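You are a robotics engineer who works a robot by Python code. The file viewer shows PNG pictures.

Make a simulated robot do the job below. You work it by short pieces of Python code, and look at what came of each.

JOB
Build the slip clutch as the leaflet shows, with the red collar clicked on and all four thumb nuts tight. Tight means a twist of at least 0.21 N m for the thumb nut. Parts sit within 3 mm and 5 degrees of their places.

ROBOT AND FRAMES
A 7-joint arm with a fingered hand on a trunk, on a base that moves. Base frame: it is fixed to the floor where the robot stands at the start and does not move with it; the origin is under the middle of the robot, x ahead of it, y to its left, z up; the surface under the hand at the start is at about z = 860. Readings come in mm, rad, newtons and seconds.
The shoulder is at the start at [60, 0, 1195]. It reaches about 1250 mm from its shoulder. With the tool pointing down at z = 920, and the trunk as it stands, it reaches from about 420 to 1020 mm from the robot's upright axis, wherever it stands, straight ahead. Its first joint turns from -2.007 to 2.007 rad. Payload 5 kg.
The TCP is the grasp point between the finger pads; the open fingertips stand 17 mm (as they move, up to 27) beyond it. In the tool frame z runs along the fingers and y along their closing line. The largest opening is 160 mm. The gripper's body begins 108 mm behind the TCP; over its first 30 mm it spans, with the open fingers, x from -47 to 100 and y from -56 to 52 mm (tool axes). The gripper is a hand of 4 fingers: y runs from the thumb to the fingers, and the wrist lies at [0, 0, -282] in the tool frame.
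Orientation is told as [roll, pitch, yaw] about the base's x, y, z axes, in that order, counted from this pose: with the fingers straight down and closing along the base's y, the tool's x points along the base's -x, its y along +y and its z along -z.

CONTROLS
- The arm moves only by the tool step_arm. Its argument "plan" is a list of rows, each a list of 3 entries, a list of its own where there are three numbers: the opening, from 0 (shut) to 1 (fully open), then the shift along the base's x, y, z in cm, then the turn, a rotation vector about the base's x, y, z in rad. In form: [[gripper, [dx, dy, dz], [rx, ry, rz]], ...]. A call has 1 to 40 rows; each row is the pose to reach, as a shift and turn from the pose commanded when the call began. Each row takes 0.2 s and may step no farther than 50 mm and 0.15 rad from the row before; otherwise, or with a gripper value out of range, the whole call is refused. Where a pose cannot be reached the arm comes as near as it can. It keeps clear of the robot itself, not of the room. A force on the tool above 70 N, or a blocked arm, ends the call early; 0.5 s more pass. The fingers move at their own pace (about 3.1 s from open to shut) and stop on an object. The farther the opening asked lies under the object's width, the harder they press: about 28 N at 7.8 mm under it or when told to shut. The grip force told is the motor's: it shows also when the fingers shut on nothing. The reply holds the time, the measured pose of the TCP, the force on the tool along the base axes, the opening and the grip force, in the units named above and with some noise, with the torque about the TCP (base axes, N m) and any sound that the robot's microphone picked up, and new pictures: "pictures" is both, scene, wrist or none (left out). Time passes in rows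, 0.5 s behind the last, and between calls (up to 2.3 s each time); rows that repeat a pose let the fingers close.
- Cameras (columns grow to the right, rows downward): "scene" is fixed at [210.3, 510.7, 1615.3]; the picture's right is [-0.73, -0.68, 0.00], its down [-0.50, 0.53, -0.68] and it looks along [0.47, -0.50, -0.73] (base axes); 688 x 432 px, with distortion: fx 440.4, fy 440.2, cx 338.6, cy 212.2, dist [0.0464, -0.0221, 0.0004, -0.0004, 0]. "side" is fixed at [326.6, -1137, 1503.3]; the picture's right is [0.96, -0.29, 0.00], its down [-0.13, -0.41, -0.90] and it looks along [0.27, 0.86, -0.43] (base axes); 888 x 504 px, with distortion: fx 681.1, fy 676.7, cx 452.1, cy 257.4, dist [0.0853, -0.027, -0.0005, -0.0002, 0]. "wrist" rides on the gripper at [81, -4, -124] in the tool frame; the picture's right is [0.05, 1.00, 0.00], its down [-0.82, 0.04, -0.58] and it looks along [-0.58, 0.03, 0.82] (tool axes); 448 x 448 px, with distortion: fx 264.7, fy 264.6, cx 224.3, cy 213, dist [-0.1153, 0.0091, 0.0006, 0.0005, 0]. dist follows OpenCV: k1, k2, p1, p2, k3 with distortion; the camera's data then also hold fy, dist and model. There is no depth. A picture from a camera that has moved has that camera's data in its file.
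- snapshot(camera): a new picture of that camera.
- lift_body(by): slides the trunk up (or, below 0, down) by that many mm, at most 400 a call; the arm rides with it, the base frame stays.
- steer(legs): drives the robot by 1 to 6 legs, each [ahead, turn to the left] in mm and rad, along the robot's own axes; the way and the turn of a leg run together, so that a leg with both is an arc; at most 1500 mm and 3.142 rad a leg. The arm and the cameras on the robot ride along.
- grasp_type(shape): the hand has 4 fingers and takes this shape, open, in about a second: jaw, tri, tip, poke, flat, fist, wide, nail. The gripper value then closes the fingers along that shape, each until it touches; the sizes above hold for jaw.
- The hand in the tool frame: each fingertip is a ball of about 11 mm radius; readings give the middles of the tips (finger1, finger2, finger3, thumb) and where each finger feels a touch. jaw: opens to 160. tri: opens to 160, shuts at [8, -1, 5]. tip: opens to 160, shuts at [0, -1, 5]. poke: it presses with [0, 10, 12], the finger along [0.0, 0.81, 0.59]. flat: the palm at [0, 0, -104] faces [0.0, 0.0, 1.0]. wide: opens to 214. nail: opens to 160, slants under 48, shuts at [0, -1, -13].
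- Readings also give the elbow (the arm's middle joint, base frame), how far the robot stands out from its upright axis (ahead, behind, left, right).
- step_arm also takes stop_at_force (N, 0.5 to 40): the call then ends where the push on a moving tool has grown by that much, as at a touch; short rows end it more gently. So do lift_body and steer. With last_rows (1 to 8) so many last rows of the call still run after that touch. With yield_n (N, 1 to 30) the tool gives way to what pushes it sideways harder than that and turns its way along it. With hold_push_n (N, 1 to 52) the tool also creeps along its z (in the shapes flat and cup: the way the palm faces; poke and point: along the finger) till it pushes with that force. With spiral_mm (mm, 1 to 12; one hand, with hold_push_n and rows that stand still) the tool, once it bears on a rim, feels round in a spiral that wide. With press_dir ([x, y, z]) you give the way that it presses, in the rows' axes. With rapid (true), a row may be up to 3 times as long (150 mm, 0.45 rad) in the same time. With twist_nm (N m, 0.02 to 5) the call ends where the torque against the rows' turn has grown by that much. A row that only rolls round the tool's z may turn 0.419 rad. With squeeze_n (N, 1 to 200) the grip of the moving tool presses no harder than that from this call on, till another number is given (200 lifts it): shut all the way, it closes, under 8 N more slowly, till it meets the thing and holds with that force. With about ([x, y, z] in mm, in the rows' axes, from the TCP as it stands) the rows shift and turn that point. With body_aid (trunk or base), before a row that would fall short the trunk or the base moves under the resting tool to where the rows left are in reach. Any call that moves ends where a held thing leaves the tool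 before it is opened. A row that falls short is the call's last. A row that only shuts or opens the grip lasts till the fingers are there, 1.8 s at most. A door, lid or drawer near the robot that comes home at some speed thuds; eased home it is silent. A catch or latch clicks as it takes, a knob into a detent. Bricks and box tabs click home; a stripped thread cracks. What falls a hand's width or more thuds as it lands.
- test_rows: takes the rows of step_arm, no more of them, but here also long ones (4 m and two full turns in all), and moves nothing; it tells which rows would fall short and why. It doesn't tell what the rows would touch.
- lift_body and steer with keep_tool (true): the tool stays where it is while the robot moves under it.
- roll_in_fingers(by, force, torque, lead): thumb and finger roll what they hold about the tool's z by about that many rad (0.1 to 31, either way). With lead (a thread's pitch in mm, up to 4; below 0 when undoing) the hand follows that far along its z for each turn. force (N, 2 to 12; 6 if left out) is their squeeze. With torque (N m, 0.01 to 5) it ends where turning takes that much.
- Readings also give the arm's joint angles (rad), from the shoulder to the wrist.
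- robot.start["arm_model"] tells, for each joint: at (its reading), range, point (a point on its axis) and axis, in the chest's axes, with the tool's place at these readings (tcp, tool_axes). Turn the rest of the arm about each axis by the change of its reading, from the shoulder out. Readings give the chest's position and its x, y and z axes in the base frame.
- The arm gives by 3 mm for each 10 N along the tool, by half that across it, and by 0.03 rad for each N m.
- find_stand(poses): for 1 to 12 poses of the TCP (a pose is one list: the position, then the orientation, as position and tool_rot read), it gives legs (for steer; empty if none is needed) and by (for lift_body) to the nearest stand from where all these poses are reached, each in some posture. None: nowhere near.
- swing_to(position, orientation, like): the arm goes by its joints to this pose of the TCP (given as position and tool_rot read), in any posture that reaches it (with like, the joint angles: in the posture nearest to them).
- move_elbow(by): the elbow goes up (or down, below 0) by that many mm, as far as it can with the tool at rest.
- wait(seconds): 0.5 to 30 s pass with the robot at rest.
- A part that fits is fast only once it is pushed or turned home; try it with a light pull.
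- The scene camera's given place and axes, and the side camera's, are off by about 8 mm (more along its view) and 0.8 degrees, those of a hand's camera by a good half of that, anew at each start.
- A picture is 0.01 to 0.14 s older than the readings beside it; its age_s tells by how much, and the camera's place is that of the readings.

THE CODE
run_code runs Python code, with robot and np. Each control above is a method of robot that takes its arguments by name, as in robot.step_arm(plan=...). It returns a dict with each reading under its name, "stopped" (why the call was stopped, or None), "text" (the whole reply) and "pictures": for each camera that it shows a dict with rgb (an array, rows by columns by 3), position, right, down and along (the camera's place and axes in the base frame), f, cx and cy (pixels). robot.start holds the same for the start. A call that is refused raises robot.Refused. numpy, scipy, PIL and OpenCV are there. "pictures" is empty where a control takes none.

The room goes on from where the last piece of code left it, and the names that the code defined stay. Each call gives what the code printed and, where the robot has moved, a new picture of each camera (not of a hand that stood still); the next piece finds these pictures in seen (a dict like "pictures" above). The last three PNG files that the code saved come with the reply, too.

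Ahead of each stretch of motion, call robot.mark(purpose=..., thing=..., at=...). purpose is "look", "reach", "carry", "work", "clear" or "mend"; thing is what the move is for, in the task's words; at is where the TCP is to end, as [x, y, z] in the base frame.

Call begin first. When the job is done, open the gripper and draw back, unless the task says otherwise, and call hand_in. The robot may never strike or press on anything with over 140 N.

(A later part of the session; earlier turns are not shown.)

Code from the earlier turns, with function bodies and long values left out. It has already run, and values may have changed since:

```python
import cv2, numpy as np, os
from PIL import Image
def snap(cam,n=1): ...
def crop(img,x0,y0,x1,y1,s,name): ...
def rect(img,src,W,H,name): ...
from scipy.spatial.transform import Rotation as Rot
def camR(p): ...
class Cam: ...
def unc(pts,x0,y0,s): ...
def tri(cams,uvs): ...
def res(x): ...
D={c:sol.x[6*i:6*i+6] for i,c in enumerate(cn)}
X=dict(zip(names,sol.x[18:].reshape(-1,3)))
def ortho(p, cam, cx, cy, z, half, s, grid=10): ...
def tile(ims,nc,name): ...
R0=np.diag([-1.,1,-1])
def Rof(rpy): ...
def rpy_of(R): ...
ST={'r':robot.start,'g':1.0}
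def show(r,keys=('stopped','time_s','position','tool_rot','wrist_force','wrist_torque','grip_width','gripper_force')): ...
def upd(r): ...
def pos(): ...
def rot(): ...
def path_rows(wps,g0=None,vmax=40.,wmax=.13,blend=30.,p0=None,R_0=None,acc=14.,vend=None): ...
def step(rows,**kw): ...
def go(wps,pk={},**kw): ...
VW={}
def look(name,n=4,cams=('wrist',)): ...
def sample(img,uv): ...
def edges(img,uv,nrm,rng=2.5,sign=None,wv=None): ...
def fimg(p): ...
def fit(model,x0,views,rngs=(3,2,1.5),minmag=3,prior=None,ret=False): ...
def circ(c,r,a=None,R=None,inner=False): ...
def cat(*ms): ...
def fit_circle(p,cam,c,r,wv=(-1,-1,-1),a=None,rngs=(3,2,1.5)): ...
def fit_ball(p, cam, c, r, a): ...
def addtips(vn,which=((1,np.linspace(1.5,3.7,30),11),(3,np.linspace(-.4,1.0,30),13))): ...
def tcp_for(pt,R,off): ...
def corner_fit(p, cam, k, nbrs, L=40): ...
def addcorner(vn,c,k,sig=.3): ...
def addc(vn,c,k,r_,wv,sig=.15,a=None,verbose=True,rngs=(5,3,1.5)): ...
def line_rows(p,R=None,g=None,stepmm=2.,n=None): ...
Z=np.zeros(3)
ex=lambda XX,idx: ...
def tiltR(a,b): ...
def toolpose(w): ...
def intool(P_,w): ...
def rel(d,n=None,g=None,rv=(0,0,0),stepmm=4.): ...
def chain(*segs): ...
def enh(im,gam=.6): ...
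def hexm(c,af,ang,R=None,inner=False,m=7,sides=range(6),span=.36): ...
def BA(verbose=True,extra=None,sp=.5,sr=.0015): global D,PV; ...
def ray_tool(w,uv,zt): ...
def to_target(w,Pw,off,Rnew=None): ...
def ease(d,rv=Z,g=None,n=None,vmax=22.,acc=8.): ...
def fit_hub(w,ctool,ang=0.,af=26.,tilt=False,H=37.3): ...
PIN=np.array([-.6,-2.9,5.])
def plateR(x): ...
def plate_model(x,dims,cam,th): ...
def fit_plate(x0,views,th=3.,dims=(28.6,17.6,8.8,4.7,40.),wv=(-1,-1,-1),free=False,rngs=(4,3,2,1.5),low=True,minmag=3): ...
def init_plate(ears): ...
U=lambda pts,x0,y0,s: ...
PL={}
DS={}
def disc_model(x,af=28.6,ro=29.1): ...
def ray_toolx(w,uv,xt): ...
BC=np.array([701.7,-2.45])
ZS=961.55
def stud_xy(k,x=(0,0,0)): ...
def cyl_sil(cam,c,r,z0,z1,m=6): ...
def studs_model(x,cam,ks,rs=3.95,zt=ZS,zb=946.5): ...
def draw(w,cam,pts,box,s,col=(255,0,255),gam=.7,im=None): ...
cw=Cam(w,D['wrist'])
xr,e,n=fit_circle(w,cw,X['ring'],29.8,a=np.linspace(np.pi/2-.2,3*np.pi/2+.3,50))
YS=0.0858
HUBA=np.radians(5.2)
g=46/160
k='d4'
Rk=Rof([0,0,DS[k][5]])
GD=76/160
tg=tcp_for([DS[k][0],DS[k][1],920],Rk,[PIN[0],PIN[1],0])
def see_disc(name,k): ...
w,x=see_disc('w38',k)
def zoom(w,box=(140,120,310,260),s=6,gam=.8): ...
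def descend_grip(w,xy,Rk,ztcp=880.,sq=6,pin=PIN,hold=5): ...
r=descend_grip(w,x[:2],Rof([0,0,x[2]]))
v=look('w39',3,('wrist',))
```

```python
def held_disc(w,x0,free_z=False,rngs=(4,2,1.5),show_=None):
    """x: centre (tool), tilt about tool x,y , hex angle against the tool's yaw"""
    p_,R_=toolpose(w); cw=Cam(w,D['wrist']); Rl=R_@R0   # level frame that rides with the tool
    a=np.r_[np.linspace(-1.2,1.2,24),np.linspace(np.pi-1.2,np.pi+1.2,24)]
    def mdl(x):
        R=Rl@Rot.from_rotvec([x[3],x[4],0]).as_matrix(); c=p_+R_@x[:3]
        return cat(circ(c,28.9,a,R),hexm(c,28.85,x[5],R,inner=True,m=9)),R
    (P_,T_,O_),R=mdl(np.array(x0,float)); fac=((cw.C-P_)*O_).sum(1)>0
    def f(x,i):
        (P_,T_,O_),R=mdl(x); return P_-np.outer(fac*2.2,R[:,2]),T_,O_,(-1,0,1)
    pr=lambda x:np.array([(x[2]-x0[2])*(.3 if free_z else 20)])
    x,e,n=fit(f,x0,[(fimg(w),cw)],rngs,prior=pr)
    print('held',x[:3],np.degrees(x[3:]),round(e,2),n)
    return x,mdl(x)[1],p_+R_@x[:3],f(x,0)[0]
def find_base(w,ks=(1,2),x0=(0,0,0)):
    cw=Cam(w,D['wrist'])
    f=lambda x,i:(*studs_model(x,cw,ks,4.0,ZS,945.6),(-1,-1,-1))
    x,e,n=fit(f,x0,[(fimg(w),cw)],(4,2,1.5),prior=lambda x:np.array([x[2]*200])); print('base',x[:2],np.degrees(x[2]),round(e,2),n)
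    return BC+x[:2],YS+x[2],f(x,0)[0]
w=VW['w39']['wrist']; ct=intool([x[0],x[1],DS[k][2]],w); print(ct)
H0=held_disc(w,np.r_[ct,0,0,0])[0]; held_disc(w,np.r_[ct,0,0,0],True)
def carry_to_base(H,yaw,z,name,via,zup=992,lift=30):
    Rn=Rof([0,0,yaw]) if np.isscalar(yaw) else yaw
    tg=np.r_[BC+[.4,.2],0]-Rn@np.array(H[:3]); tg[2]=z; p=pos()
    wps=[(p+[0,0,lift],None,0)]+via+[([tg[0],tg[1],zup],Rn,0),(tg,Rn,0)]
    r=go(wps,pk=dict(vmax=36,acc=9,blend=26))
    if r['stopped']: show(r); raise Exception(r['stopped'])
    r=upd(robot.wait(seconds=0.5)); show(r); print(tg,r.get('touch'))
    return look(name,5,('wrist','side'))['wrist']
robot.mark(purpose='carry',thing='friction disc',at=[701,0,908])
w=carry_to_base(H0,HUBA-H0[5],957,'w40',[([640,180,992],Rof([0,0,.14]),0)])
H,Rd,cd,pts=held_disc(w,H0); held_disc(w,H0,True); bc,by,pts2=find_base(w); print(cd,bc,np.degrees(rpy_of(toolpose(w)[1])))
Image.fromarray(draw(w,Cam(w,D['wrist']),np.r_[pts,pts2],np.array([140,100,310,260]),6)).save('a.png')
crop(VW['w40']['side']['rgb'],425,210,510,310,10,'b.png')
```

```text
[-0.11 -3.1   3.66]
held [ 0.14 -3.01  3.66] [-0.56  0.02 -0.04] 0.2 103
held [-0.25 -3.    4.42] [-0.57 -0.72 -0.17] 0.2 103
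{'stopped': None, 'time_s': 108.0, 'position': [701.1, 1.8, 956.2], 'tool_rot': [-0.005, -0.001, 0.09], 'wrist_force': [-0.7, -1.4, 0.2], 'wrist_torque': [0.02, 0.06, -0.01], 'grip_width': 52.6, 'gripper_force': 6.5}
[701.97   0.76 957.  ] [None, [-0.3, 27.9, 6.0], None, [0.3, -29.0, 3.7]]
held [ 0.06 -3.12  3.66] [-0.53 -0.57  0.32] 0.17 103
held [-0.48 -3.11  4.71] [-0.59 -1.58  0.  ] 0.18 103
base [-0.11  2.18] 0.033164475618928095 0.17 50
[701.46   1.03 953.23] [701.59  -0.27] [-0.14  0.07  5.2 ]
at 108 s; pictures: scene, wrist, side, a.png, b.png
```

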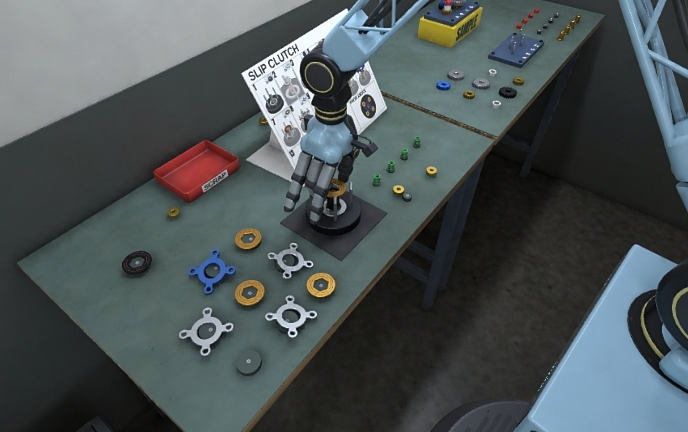

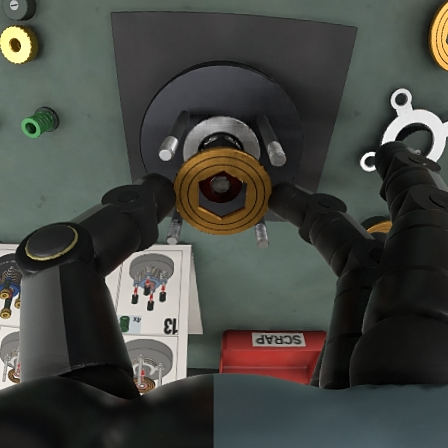

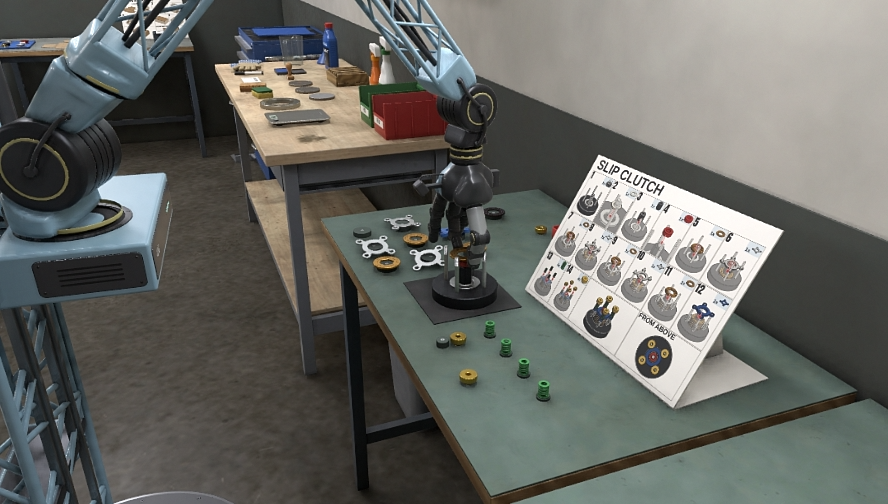

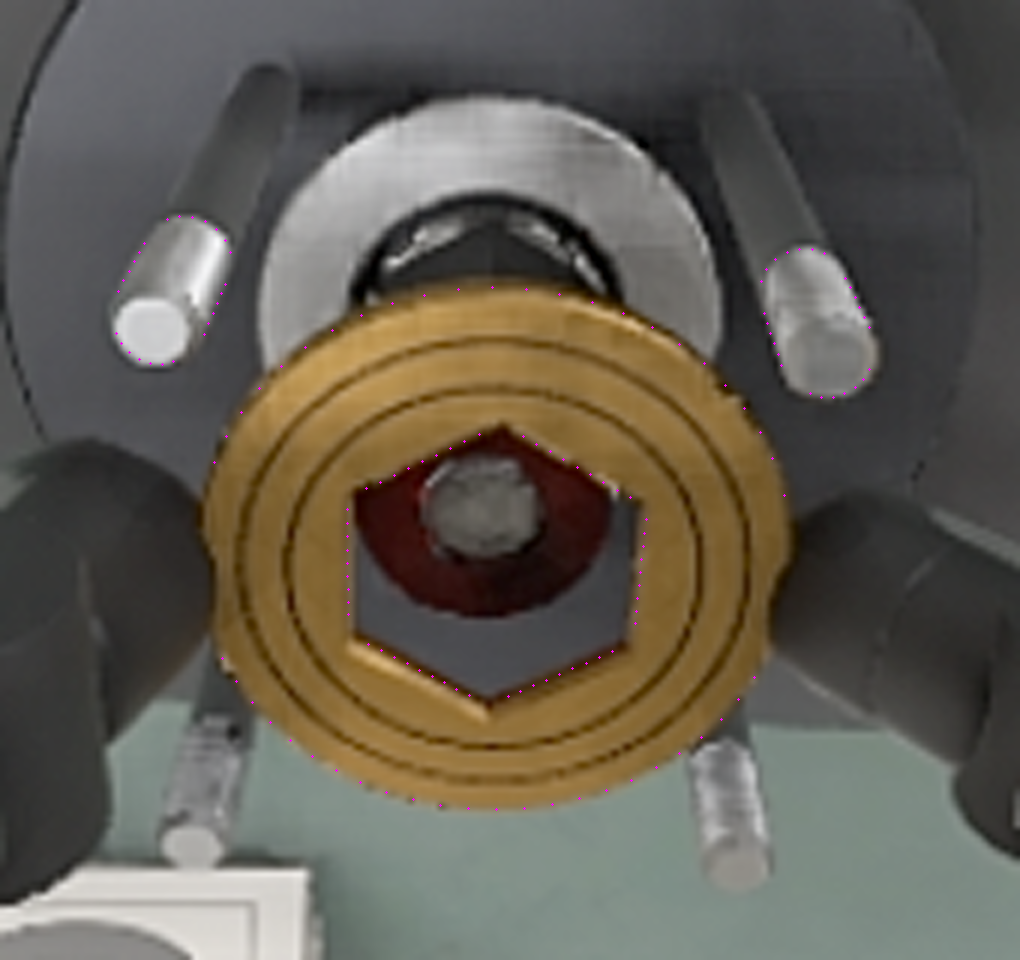

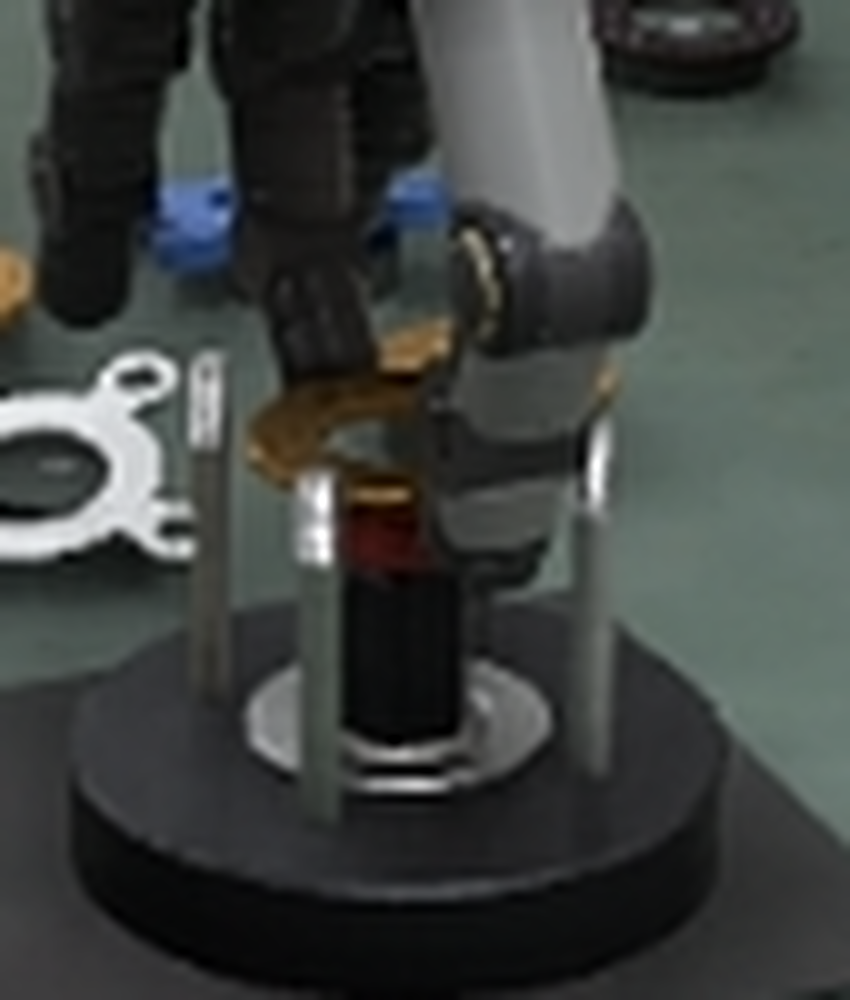

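```python
def drop_on(cd,bc,dyaw,zend,f=3.5,fast=(0,)):
    d=np.r_[bc-cd[:2],0]; z0=pos()[2]
    rows=chain(rel(d+[0,0,-(z0-948)],2,rv=[0,0,dyaw]),rel([0,0,-17],7),rel([0,0,-(931-zend-5)],stepmm=5),rel([0,0,-6],4))
    r=step(rows,stop_at_force=f); show(r); print(r.get('touch'),r.get('heard')); return r
r=drop_on(cd,bc,HUBA-(rpy_of(toolpose(w)[1])[2]+H[5]),908)
v=look('w41',3,('wrist','side')); Image.fromarray(zoom(v['wrist'],(140,120,310,280))).save('a.png')
crop(v['side']['rgb'],425,210,510,310,10,'b.png')
```

```text
{'stopped': None, 'time_s': 111.7, 'position': [700.1, -0.2, 908.3], 'tool_rot': [-0.005, 0.001, 0.09], 'wrist_force': [-0.1, 0.6, -1.1], 'wrist_torque': [0.0, 0.01, -0.02], 'grip_width': 52.7, 'gripper_force': 5.5}
[None, [0.4, 28.4, 5.9], None, [0.7, -28.8, 3.2]] None
at 112 s; pictures: scene, wrist, side, a.png, b.png
```

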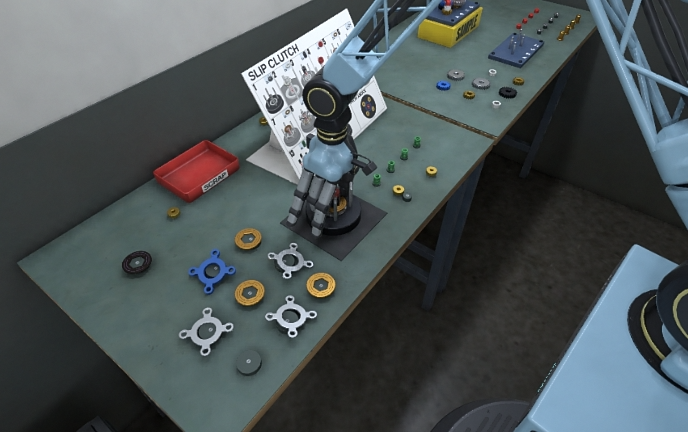

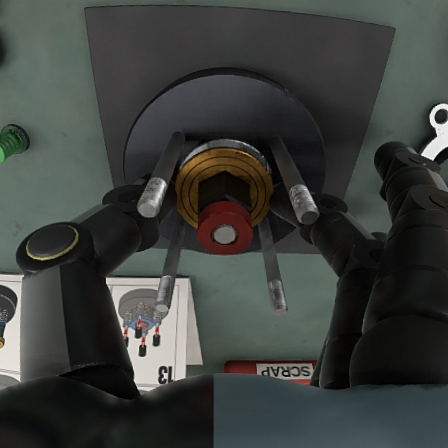

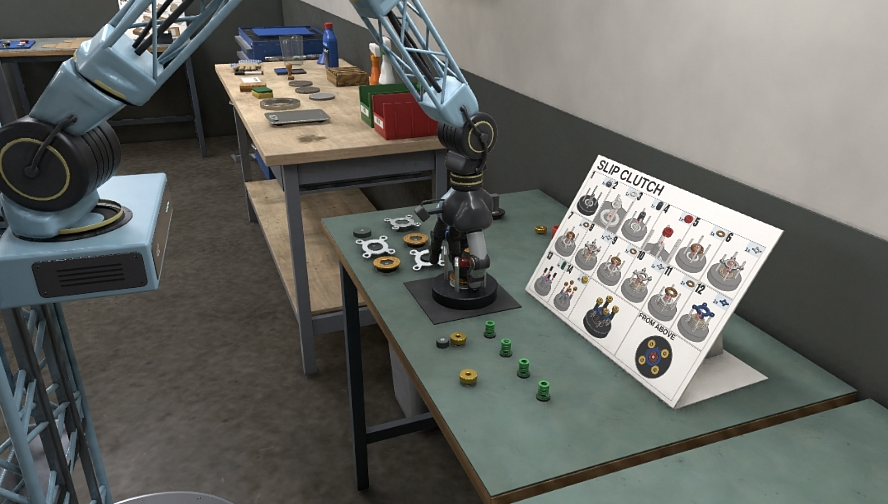

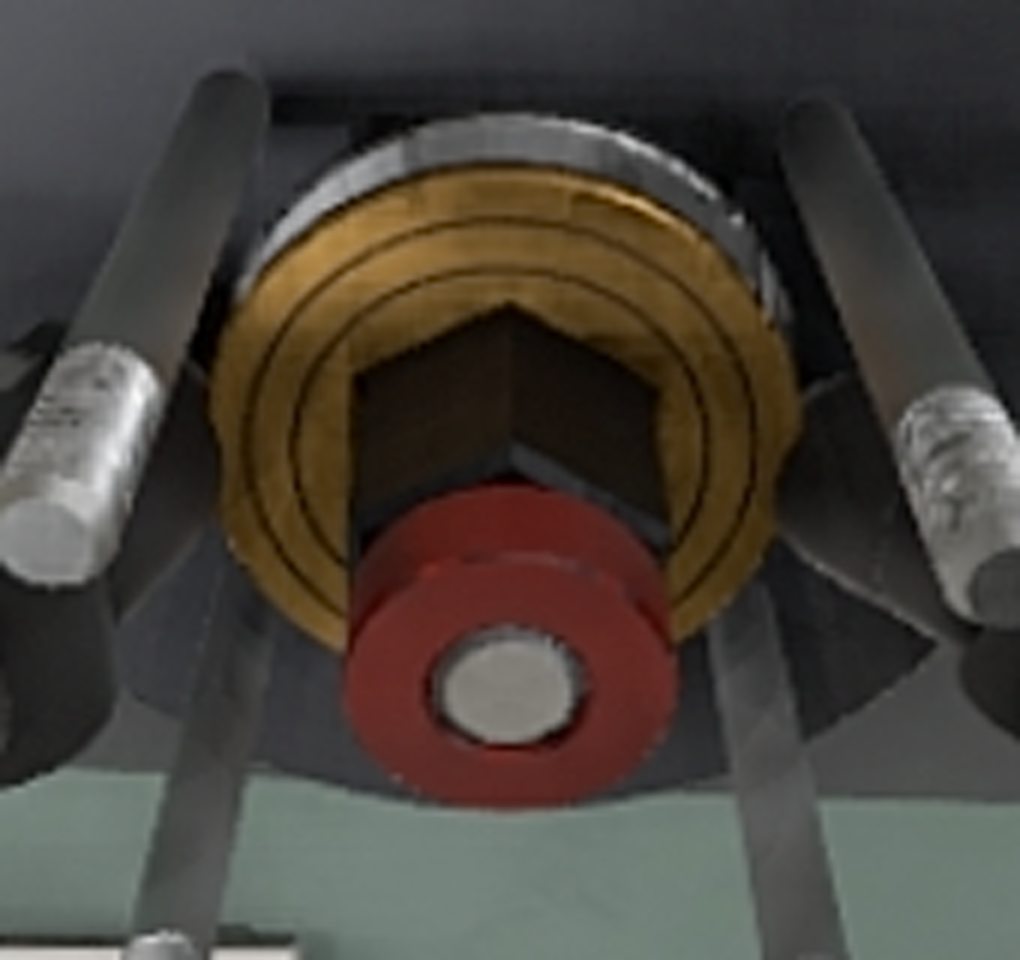

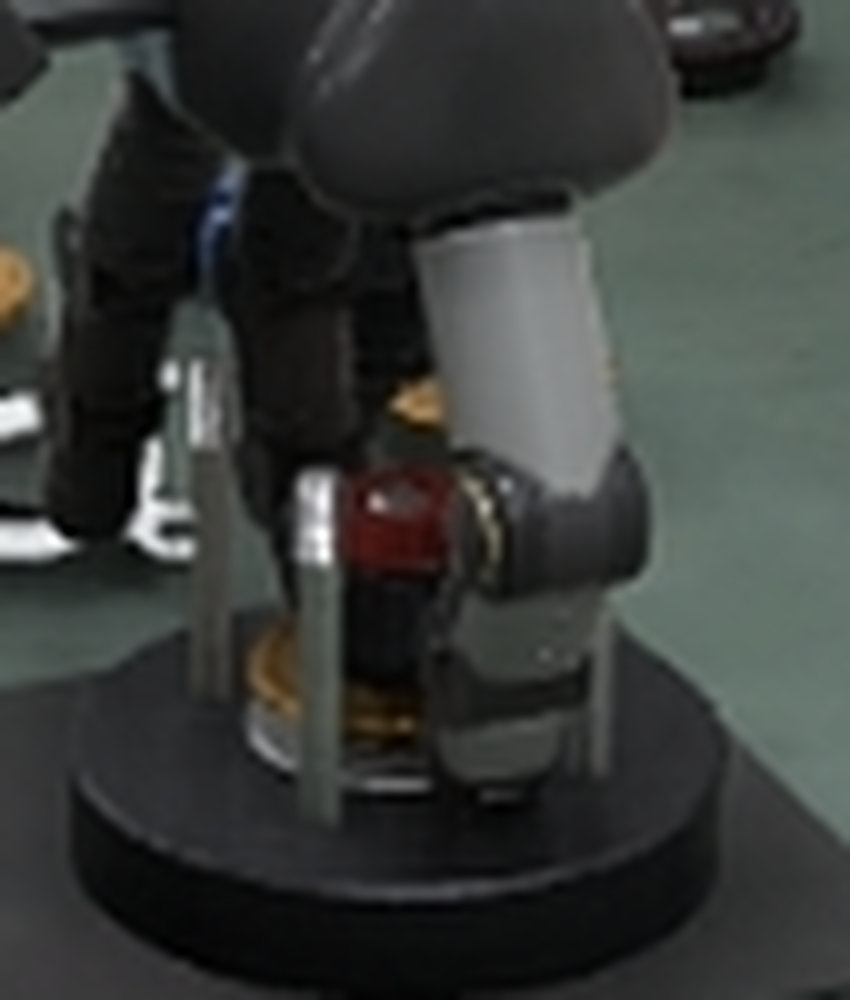

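```python
def release_rise(thing,name,g=GD,ztop=990):
    p=pos(); robot.mark(purpose='clear',thing=thing,at=[p[0],p[1],ztop])
    r=step([[66/160,Z,Z],[g,[0,0,.1],Z]]+ease([0,0,ztop-p[2]],g=g,vmax=30,acc=10)); show(r); print(r.get('heard'))
    v=look(name,4,('wrist','side'))
    tile([zoom(v['wrist'],(160,75,290,195),6),zoom(v['side'],(430,240,500,312),10)],2,'b.png'); return v['wrist']
def approach(thing,c,Rk,via,name,h=42,g=GD):
    robot.mark(purpose='reach',thing=thing,at=list(tcp_for(c,Rk,PIN)))
    tg=tcp_for(c,Rk,PIN)+[0,0,h]
    r=go(via+[(tg,Rk,g)],pk=dict(blend=60,vmax=42))
    r=upd(robot.wait(seconds=0.5)); show(r)
    return look(name,4,('wrist',))['wrist']
PD=(28.5,17.5,8.6,4.9,40.)
def see_plate(w,x0,dims=PD,th=4.,wv=(-1,-1,-1),free=False,low=.6,box=(130,80,320,250)):
    cw=Cam(w,D['wrist'])
    x,e,n=fit_plate(x0,[(fimg(w),cw)],th=th,dims=dims,wv=wv,free=free,rngs=(5,3,2,1.5),low=low)
    print('plate',x[:3],np.degrees(x[3:6]),x[6:],round(e,2),n)
    P_,T_,O_,fac,R=plate_model(x,x[6:11] if free else dims,cw,th)
    Image.fromarray(draw(w,cw,P_-np.outer(fac*th*low,R[:,2]),np.array(box),6,gam=.9)).save('a.png'); return x
w=release_rise('friction disc','w42')
k='p3'; Rk=Rof([0,0,PL[k][5]])
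w=approach('steel plate',np.r_[PL[k][:2],875],Rk,[([685,150,990],Rof([0,0,.1]),GD)],'w43')
x=see_plate(w,PL[k])
```

```text
{'stopped': None, 'time_s': 114.4, 'position': [701.1, 1.1, 989.9], 'tool_rot': [0.005, 0.002, 0.083], 'wrist_force': [0.3, 0.6, 0.3], 'wrist_torque': [0.0, -0.01, -0.04], 'grip_width': 75.5, 'gripper_force': 0.1}
None
{'stopped': None, 'time_s': 117.8, 'position': [662.4, 379.5, 922.1], 'tool_rot': [0.0, -0.003, 0.129], 'wrist_force': [0.1, 0.8, 0.1], 'wrist_torque': [0.01, -0.02, -0.01], 'grip_width': 75.5, 'gripper_force': 0.0}
plate [663.07 378.33 877.  ] [-0.44  0.13  7.41] [] 0.21 141
at 118 s; pictures: scene, wrist, side, b.png, a.png
```

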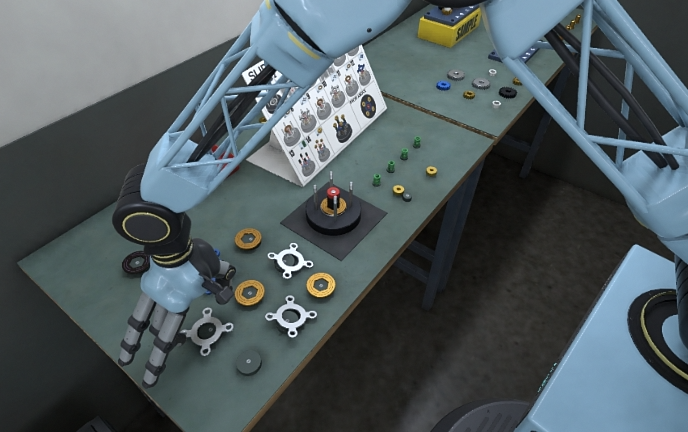

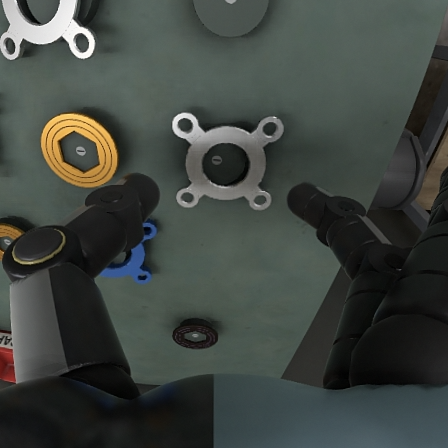

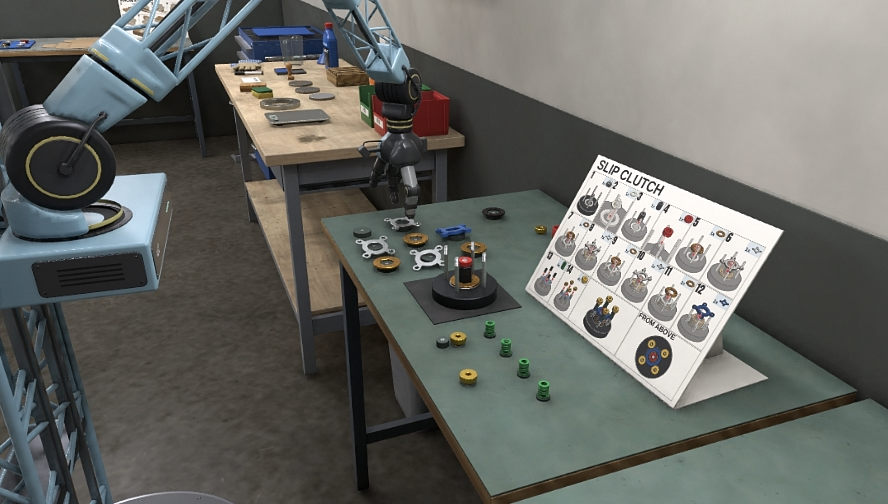

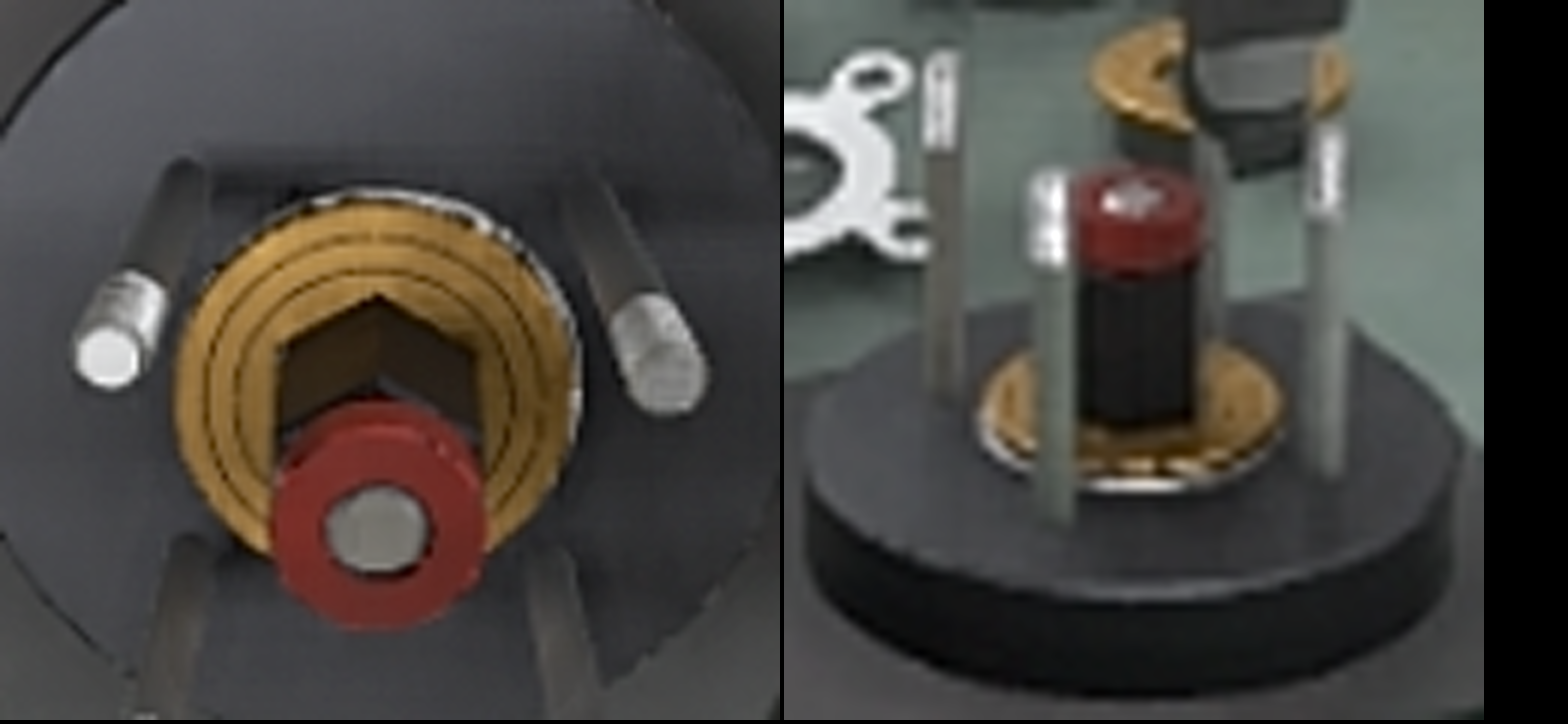

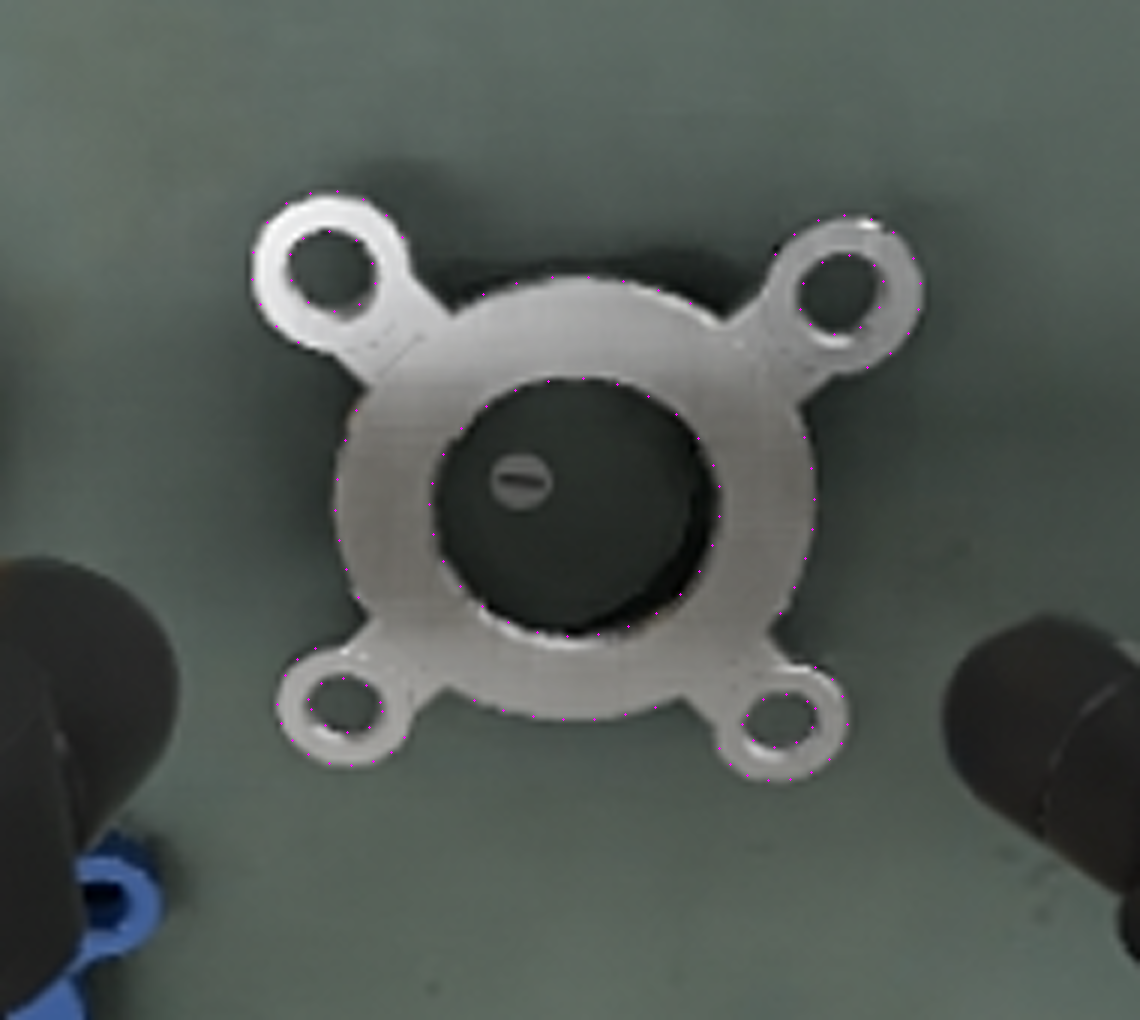

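```python
cw=Cam(w,D['wrist']); xy=cw.onz(cw.proj(x[:3]),875.8)[:2]; print(xy)
r=descend_grip(w,xy,Rof([0,0,x[5]]),ztcp=880.3,sq=7)
v=look('w44',3,('wrist',)); w=v['wrist']
def held_plate(w,x0,dims=PD,th=3.,wv=(-1,-1,-1),low=.8,zw=1.,rngs=(4,2,1.5),minmag=3):
    p_,R_=toolpose(w); cw=Cam(w,D['wrist']); Rl=R_@R0
    def mdl(x):
        R=Rl@Rot.from_rotvec([x[3],x[4],0]).as_matrix()@Rot.from_rotvec([0,0,x[5]]).as_matrix(); c=p_+R_@x[:3]
        ro,ri,re,rh,rp=dims; ms=[]
        a=np.concatenate([k*np.pi+np.linspace(-.42,.42,9) for k in range(2)]); ms.append(circ(c,ro,a,R))
        ms.append(circ(c,ri,np.linspace(0,2*np.pi,28,endpoint=False),R,True))
        for k in range(4):
            b=np.pi/4+k*np.pi/2; e=c+R@np.array([np.cos(b),np.sin(b),0])*rp
            ms.append(circ(e,re,b+np.linspace(-1.9,1.9,14),R)); ms.append(circ(e,rh,np.linspace(0,2*np.pi,12,endpoint=False),R,True))
        return cat(*ms),R
    (P_,T_,O_),R=mdl(np.array(x0,float)); fac=((cw.C-P_)*O_).sum(1)>0
    def f(x,i):
        (P_,T_,O_),R=mdl(x); return P_-np.outer(fac*th*low,R[:,2]),T_,O_,wv
    x,e,n=fit(f,x0,[(fimg(w),cw)],rngs,prior=lambda x:np.array([(x[2]-x0[2])*zw]),minmag=minmag)
    print('held',x[:3],np.degrees(x[3:]),round(e,2),n)
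    return x,mdl(x)[1],p_+R_@x[:3],f(x,0)[0]
ct=intool(np.r_[xy,875.8],w); print(ct)
H0,Rp,cp,pts=held_plate(w,np.r_[ct,0,0,0])
Image.fromarray(draw(w,Cam(w,D['wrist']),pts,np.array([140,110,310,270]),6)).save('a.png')
```

```text
[663.63 378.43]
move [  0.02   2.1  -41.9 ] [-0. -0.  0.]
{'stopped': None, 'time_s': 121.4, 'position': [661.9, 380.6, 879.9], 'tool_rot': [0.0, -0.003, 0.129], 'wrist_force': [0.2, 0.7, -0.7], 'wrist_torque': [0.03, 0.05, 0.0], 'grip_width': 52.5, 'gripper_force': 7.1}
[[30.1, 98.2, 2.5], [-0.7, 37.0, 5.7], [-29.4, 97.1, 3.1], [0.4, -39.3, 4.4]] [None, [1.1, 29.7, 6.0], None, [0.2, -28.6, 5.3]]
[-0.06 -2.11  3.73]
held [-0.02 -1.99  3.29] [-0.33  0.23  0.28] 0.26 139
at 121 s; pictures: scene, wrist, side, a.png
```

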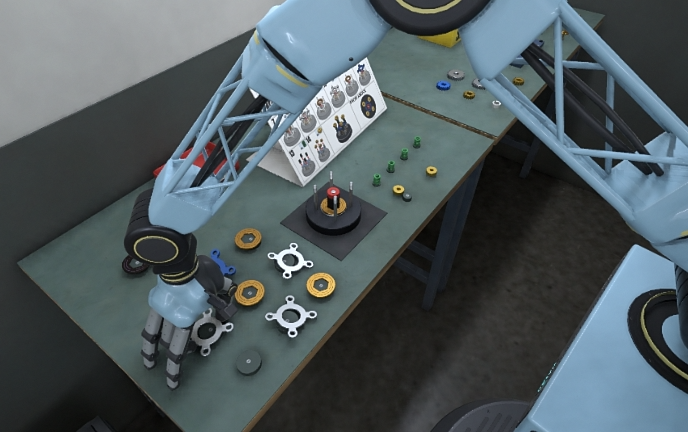

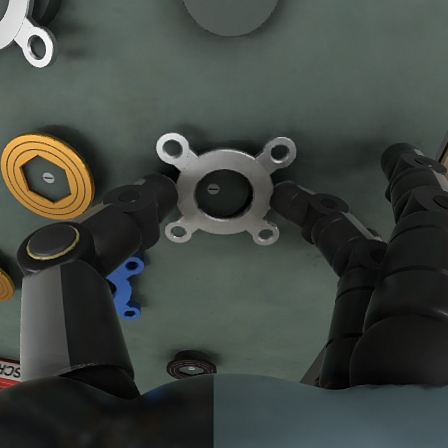

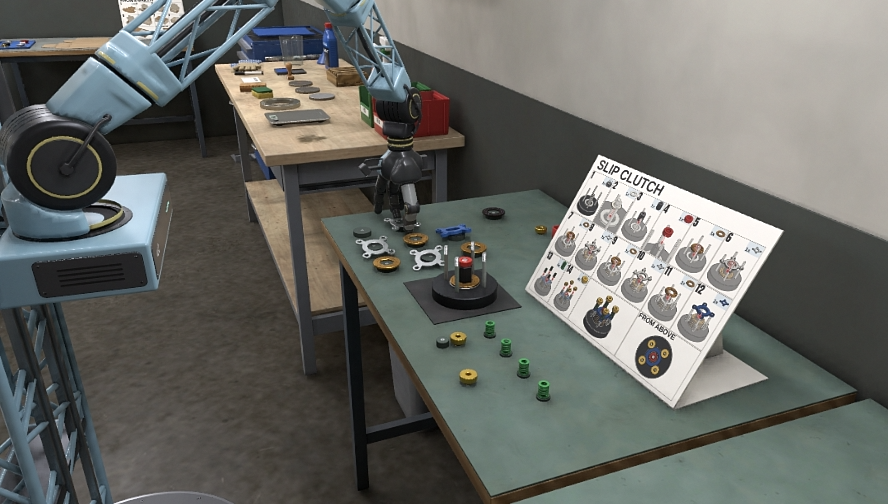

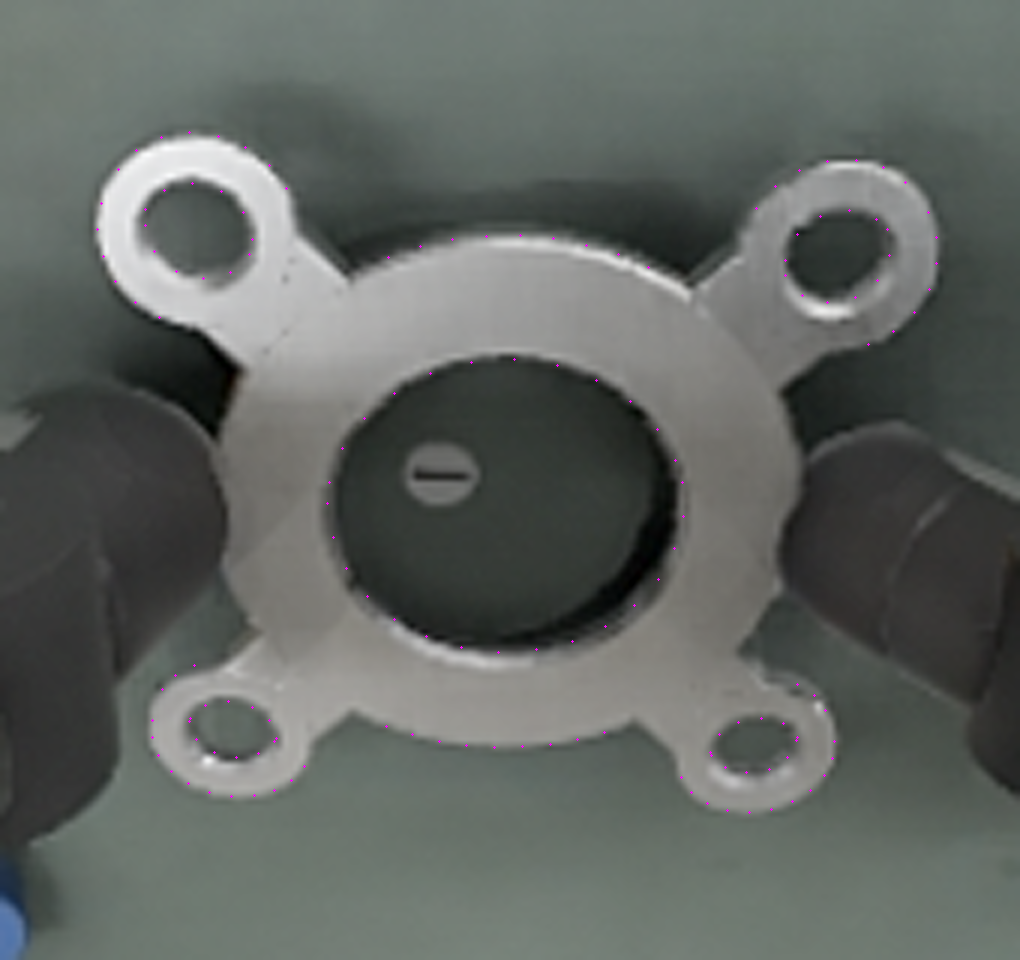

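```python
def bframe(x): 
    R=Rot.from_rotvec([0,0,YS+x[2]]).as_matrix(); return R,np.r_[BC+x[:2],x[3]]
def seg(a,b,o,m):
    a,b=np.array(a,float),np.array(b,float); t=np.linspace(0,1,m)[:,None]; d=(b-a)/np.linalg.norm(b-a); return a+t*(b-a),np.tile(d,(m,1)),np.tile(np.array(o,float),(m,1))
def mat_model(x,T):
    R,c=bframe(x); zm=862.
    ms=[seg([T[0]-T[1]*80,-80,zm],[T[0]+T[1]*80,80,zm],[-1,0,0],30),seg([-85,T[2]-T[3]*85,zm],[15,T[2]+T[3]*15,zm],[0,-1,0],25),seg([-85,T[4]-T[5]*85,zm],[15,T[4]+T[5]*15,zm],[0,1,0],25)]
    P_,T_,O_=cat(*ms); return P_@R.T+c,T_@R.T,O_@R.T
def studs4(x,cw,ks):
    P_,T_,O_=studs_model(x,cw,ks,4.0,ZS,945.6); return P_+[0,0,x[3]],T_,O_
R_b=Rot.from_rotvec([0,0,YS]).as_matrix()
mb={k:R_b.T@(X[k]-np.r_[BC,0]) for k in ('m0','m1','m2','m3')}; print(mb)
T0=[(mb['m1'][0]+mb['m2'][0])/2,0,mb['m2'][1],0,mb['m1'][1],0]
Ts=[]
for vn in ('w15','w19','w22','w25','w34','w37','w40','w42'):
    w=VW[vn]['wrist']; cw=Cam(w,D['wrist']); im=fimg(w)
    f=lambda x,i:(*studs4(x,cw,(1,2)),(-1,-1,-1))
    xb,e,n=fit(f,[0,0,0,0],[(im,cw)],(4,2,1.5))
    f=lambda T,i:(*mat_model(xb,T),(-1,2,-.5))
    T,e2,n2=fit(f,T0,[(im,cw)],(4,2,1.5),minmag=1.5); Ts.append(T); print(vn,xb[[0,1,3]],np.degrees(xb[2]).round(2),T[[0,2,4]],np.degrees(T[[1,3,5]]),round(e2,2),n2)
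TM=np.median(Ts,0)
def base_by_mat(w,x0=(0,0,0,0)):
    cw=Cam(w,D['wrist']); f=lambda x,i:(*mat_model(x,TM),(-1,2,-.5))
    x,e,n=fit(f,x0,[(fimg(w),cw)],(4,2,1.5),minmag=1.5); print('mat',x[[0,1,3]],np.degrees(x[2]).round(2),round(e,2),n); return x
for vn in ('w15','w19','w22','w25','w34','w37','w40','w42'): base_by_mat(VW[vn]['wrist'])
```

```text
{'m0': array([ 84.24,  95.59, 861.52]), 'm1': array([-96.84,  95.63, 861.51]), 'm2': array([-96.2 , -85.03, 861.43]), 'm3': array([ 84.02, -85.68, 861.44])}
w15 [0.46 0.15 0.45] 0.11 [-96.17 -84.9   95.33] [-0.06  0.05  0.07] 0.08 80
w19 [0.89 0.4  0.43] -0.14 [-96.3  -84.64  95.37] [-0.26  0.11  0.16] 0.12 80
w22 [ 0.69 -0.36  0.9 ] -0.13 [-96.14 -84.6   95.49] [-0.26  0.2   0.2 ] 0.11 80
w25 [-0.03  0.38  0.01] -0.01 [-96.43 -85.04  95.29] [-0.15  0.1   0.1 ] 0.1 80
w34 [ 0.57  0.18 -0.11] 0.03 [-96.31 -84.95  95.48] [-0.18  0.11  0.2 ] 0.11 80
w37 [-0.69 -0.93 -1.37] 0.0 [-96.56 -85.07  95.49] [-0.12  0.09  0.05] 0.1 80
w40 [-0.29  2.17  0.57] 0.0 [-96.43 -84.76  95.44] [-0.24  0.18  0.16] 0.1 80
w42 [ 0.31  0.49 -1.26] -0.16 [-96.22 -84.83  95.46] [-0.32  0.22  0.18] 0.11 80
mat [0.6  0.06 0.38] -0.02 0.1 80
mat [0.87 0.51 0.03] -0.1 0.13 80
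mat [ 0.82 -0.18  0.63] -0.08 0.11 80
mat [-0.13  0.2   0.07] -0.06 0.1 80
mat [0.57 0.12 0.01] 0.01 0.12 80
mat [-0.92 -1.05 -0.94] -0.08 0.1 80
mat [-0.42  2.21  0.48] 0.04 0.09 80
mat [ 0.4   0.54 -1.22] -0.07 0.1 80
at 121 s; pictures: none, as the robot has not moved
```

```python
def plate_over(w,H0,**kw):
    H,Rp,cp,pts=held_plate(w,H0,**kw); xb=base_by_mat(w); R,c=bframe(xb); cw=Cam(w,D['wrist'])
    yawp=np.arctan2(Rp[1,0]-Rp[0,1],Rp[0,0]+Rp[1,1]); dy=(YS+xb[2]-yawp+np.pi/4)%(np.pi/2)-np.pi/4
    cb=cp-Rp[:,2]*1.5
    print('plate centre',cp,'base',c[:2],'shift',c[:2]-cb[:2],'dyaw',np.degrees(dy).round(2),'normal',Rp[:,2],'gap',cp[2]-3-(ZS+xb[3]))
    im=draw(w,cw,pts,np.array([140,110,310,270]),6)
    tops=np.concatenate([circ(np.r_[stud_xy(k,xb),ZS+xb[3]],3.4,np.linspace(0,6.28,20))[0] for k in range(4)])
    Image.fromarray(draw(w,cw,tops,np.array([140,110,310,270]),6,(0,255,255),im=im)).save('a.png')
    return H,c[:2]-cb[:2],dy,cp[2]-3-(ZS+xb[3])
robot.mark(purpose='carry',thing='steel plate',at=[701,0,908])
w=carry_to_base(H0,YS-H0[5],975,'w45',[([685,180,995],Rof([0,0,.1]),0)],zup=995)
H,sh,dy,gap=plate_over(w,H0)
crop(VW['w45']['side']['rgb'],425,200,510,300,10,'b.png')
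```

```text
{'stopped': None, 'time_s': 125.5, 'position': [701.4, -0.6, 974.9], 'tool_rot': [-0.009, 0.0, 0.081], 'wrist_force': [0.0, 0.2, -1.0], 'wrist_torque': [0.03, 0.0, 0.03], 'grip_width': 52.6, 'gripper_force': 7.3}
[701.92  -0.26 975.  ] [None, [0.6, 29.3, 6.7], None, [1.7, -29.7, 4.5]]
held [ 0.02 -1.97  3.36] [-0.87  0.17  0.23] 0.43 120
mat [ 0.38 -0.42 -0.12] -0.08 0.09 80
plate centre [702.5  -2.3 971.3] base [702.08  -2.87] shift [-0.42 -0.54] dyaw 0.01 normal [0.   0.03 1.  ] gap 6.873831229407756
at 126 s; pictures: scene, wrist, side, a.png, b.png
```

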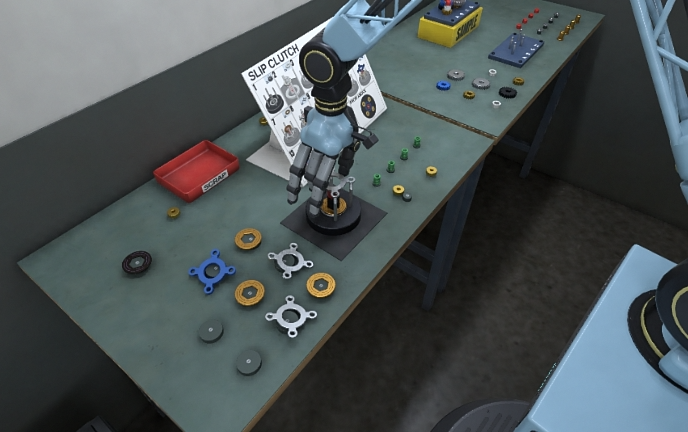

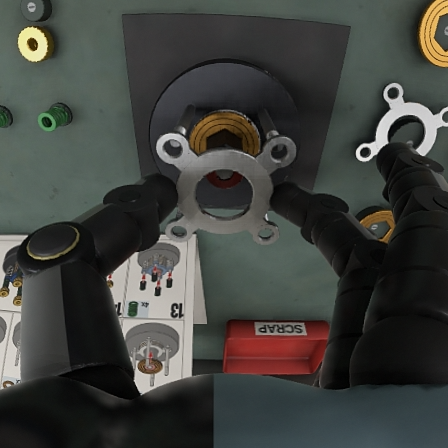

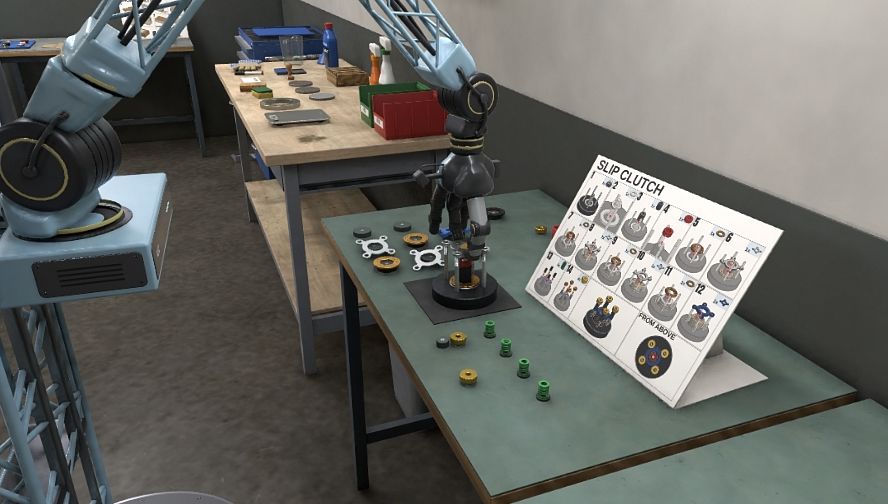

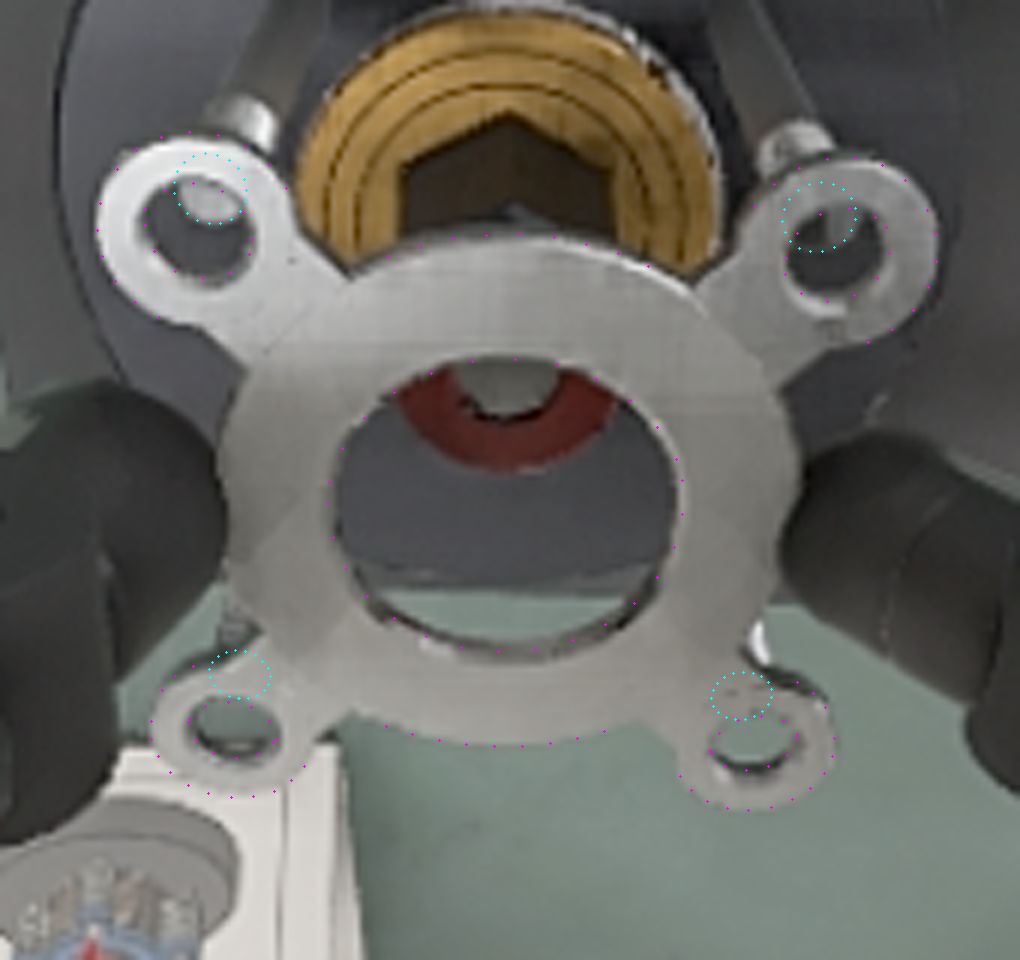

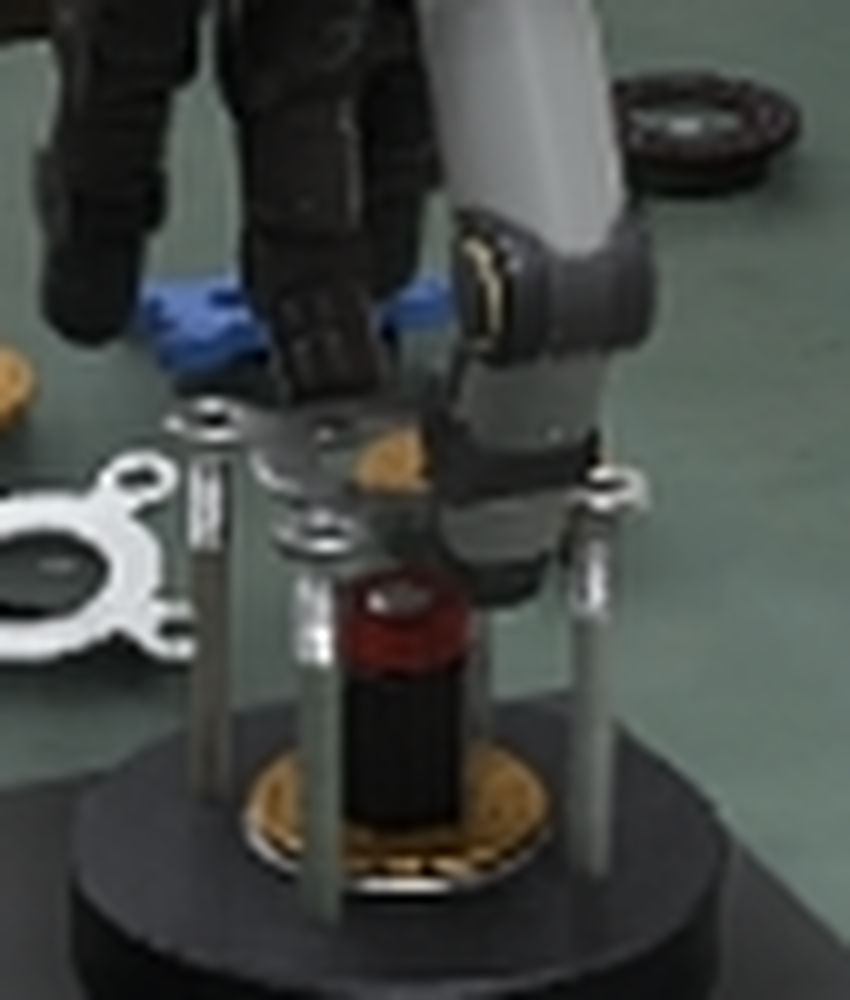

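```python
def thread_on(sh,dy,gap,name,rv=None):
    rv=np.array([0,0,dy]) if rv is None else rv
    rows=chain(rel([sh[0],sh[1],-(gap-2)],2,rv=rv),rel([0,0,-9],6))
    r=step(rows,stop_at_force=3); show(r); print(r.get('touch'),r.get('heard'))
    v=look(name,3,('wrist','side')); Image.fromarray(zoom(v['wrist'],(140,110,310,270))).save('a.png'); crop(v['side']['rgb'],425,210,510,310,10,'b.png'); return r
r=thread_on(sh,dy,gap,'w46')
```

```text
{'stopped': None, 'time_s': 127.6, 'position': [702.3, -1.0, 961.9], 'tool_rot': [-0.009, 0.001, 0.083], 'wrist_force': [-0.7, -0.1, -0.2], 'wrist_torque': [0.01, 0.02, -0.02], 'grip_width': 52.4, 'gripper_force': 7.3}
[None, [1.1, 29.0, 6.1], None, [0.5, -28.6, 5.6]] None
at 128 s; pictures: scene, wrist, side, a.png, b.png
```

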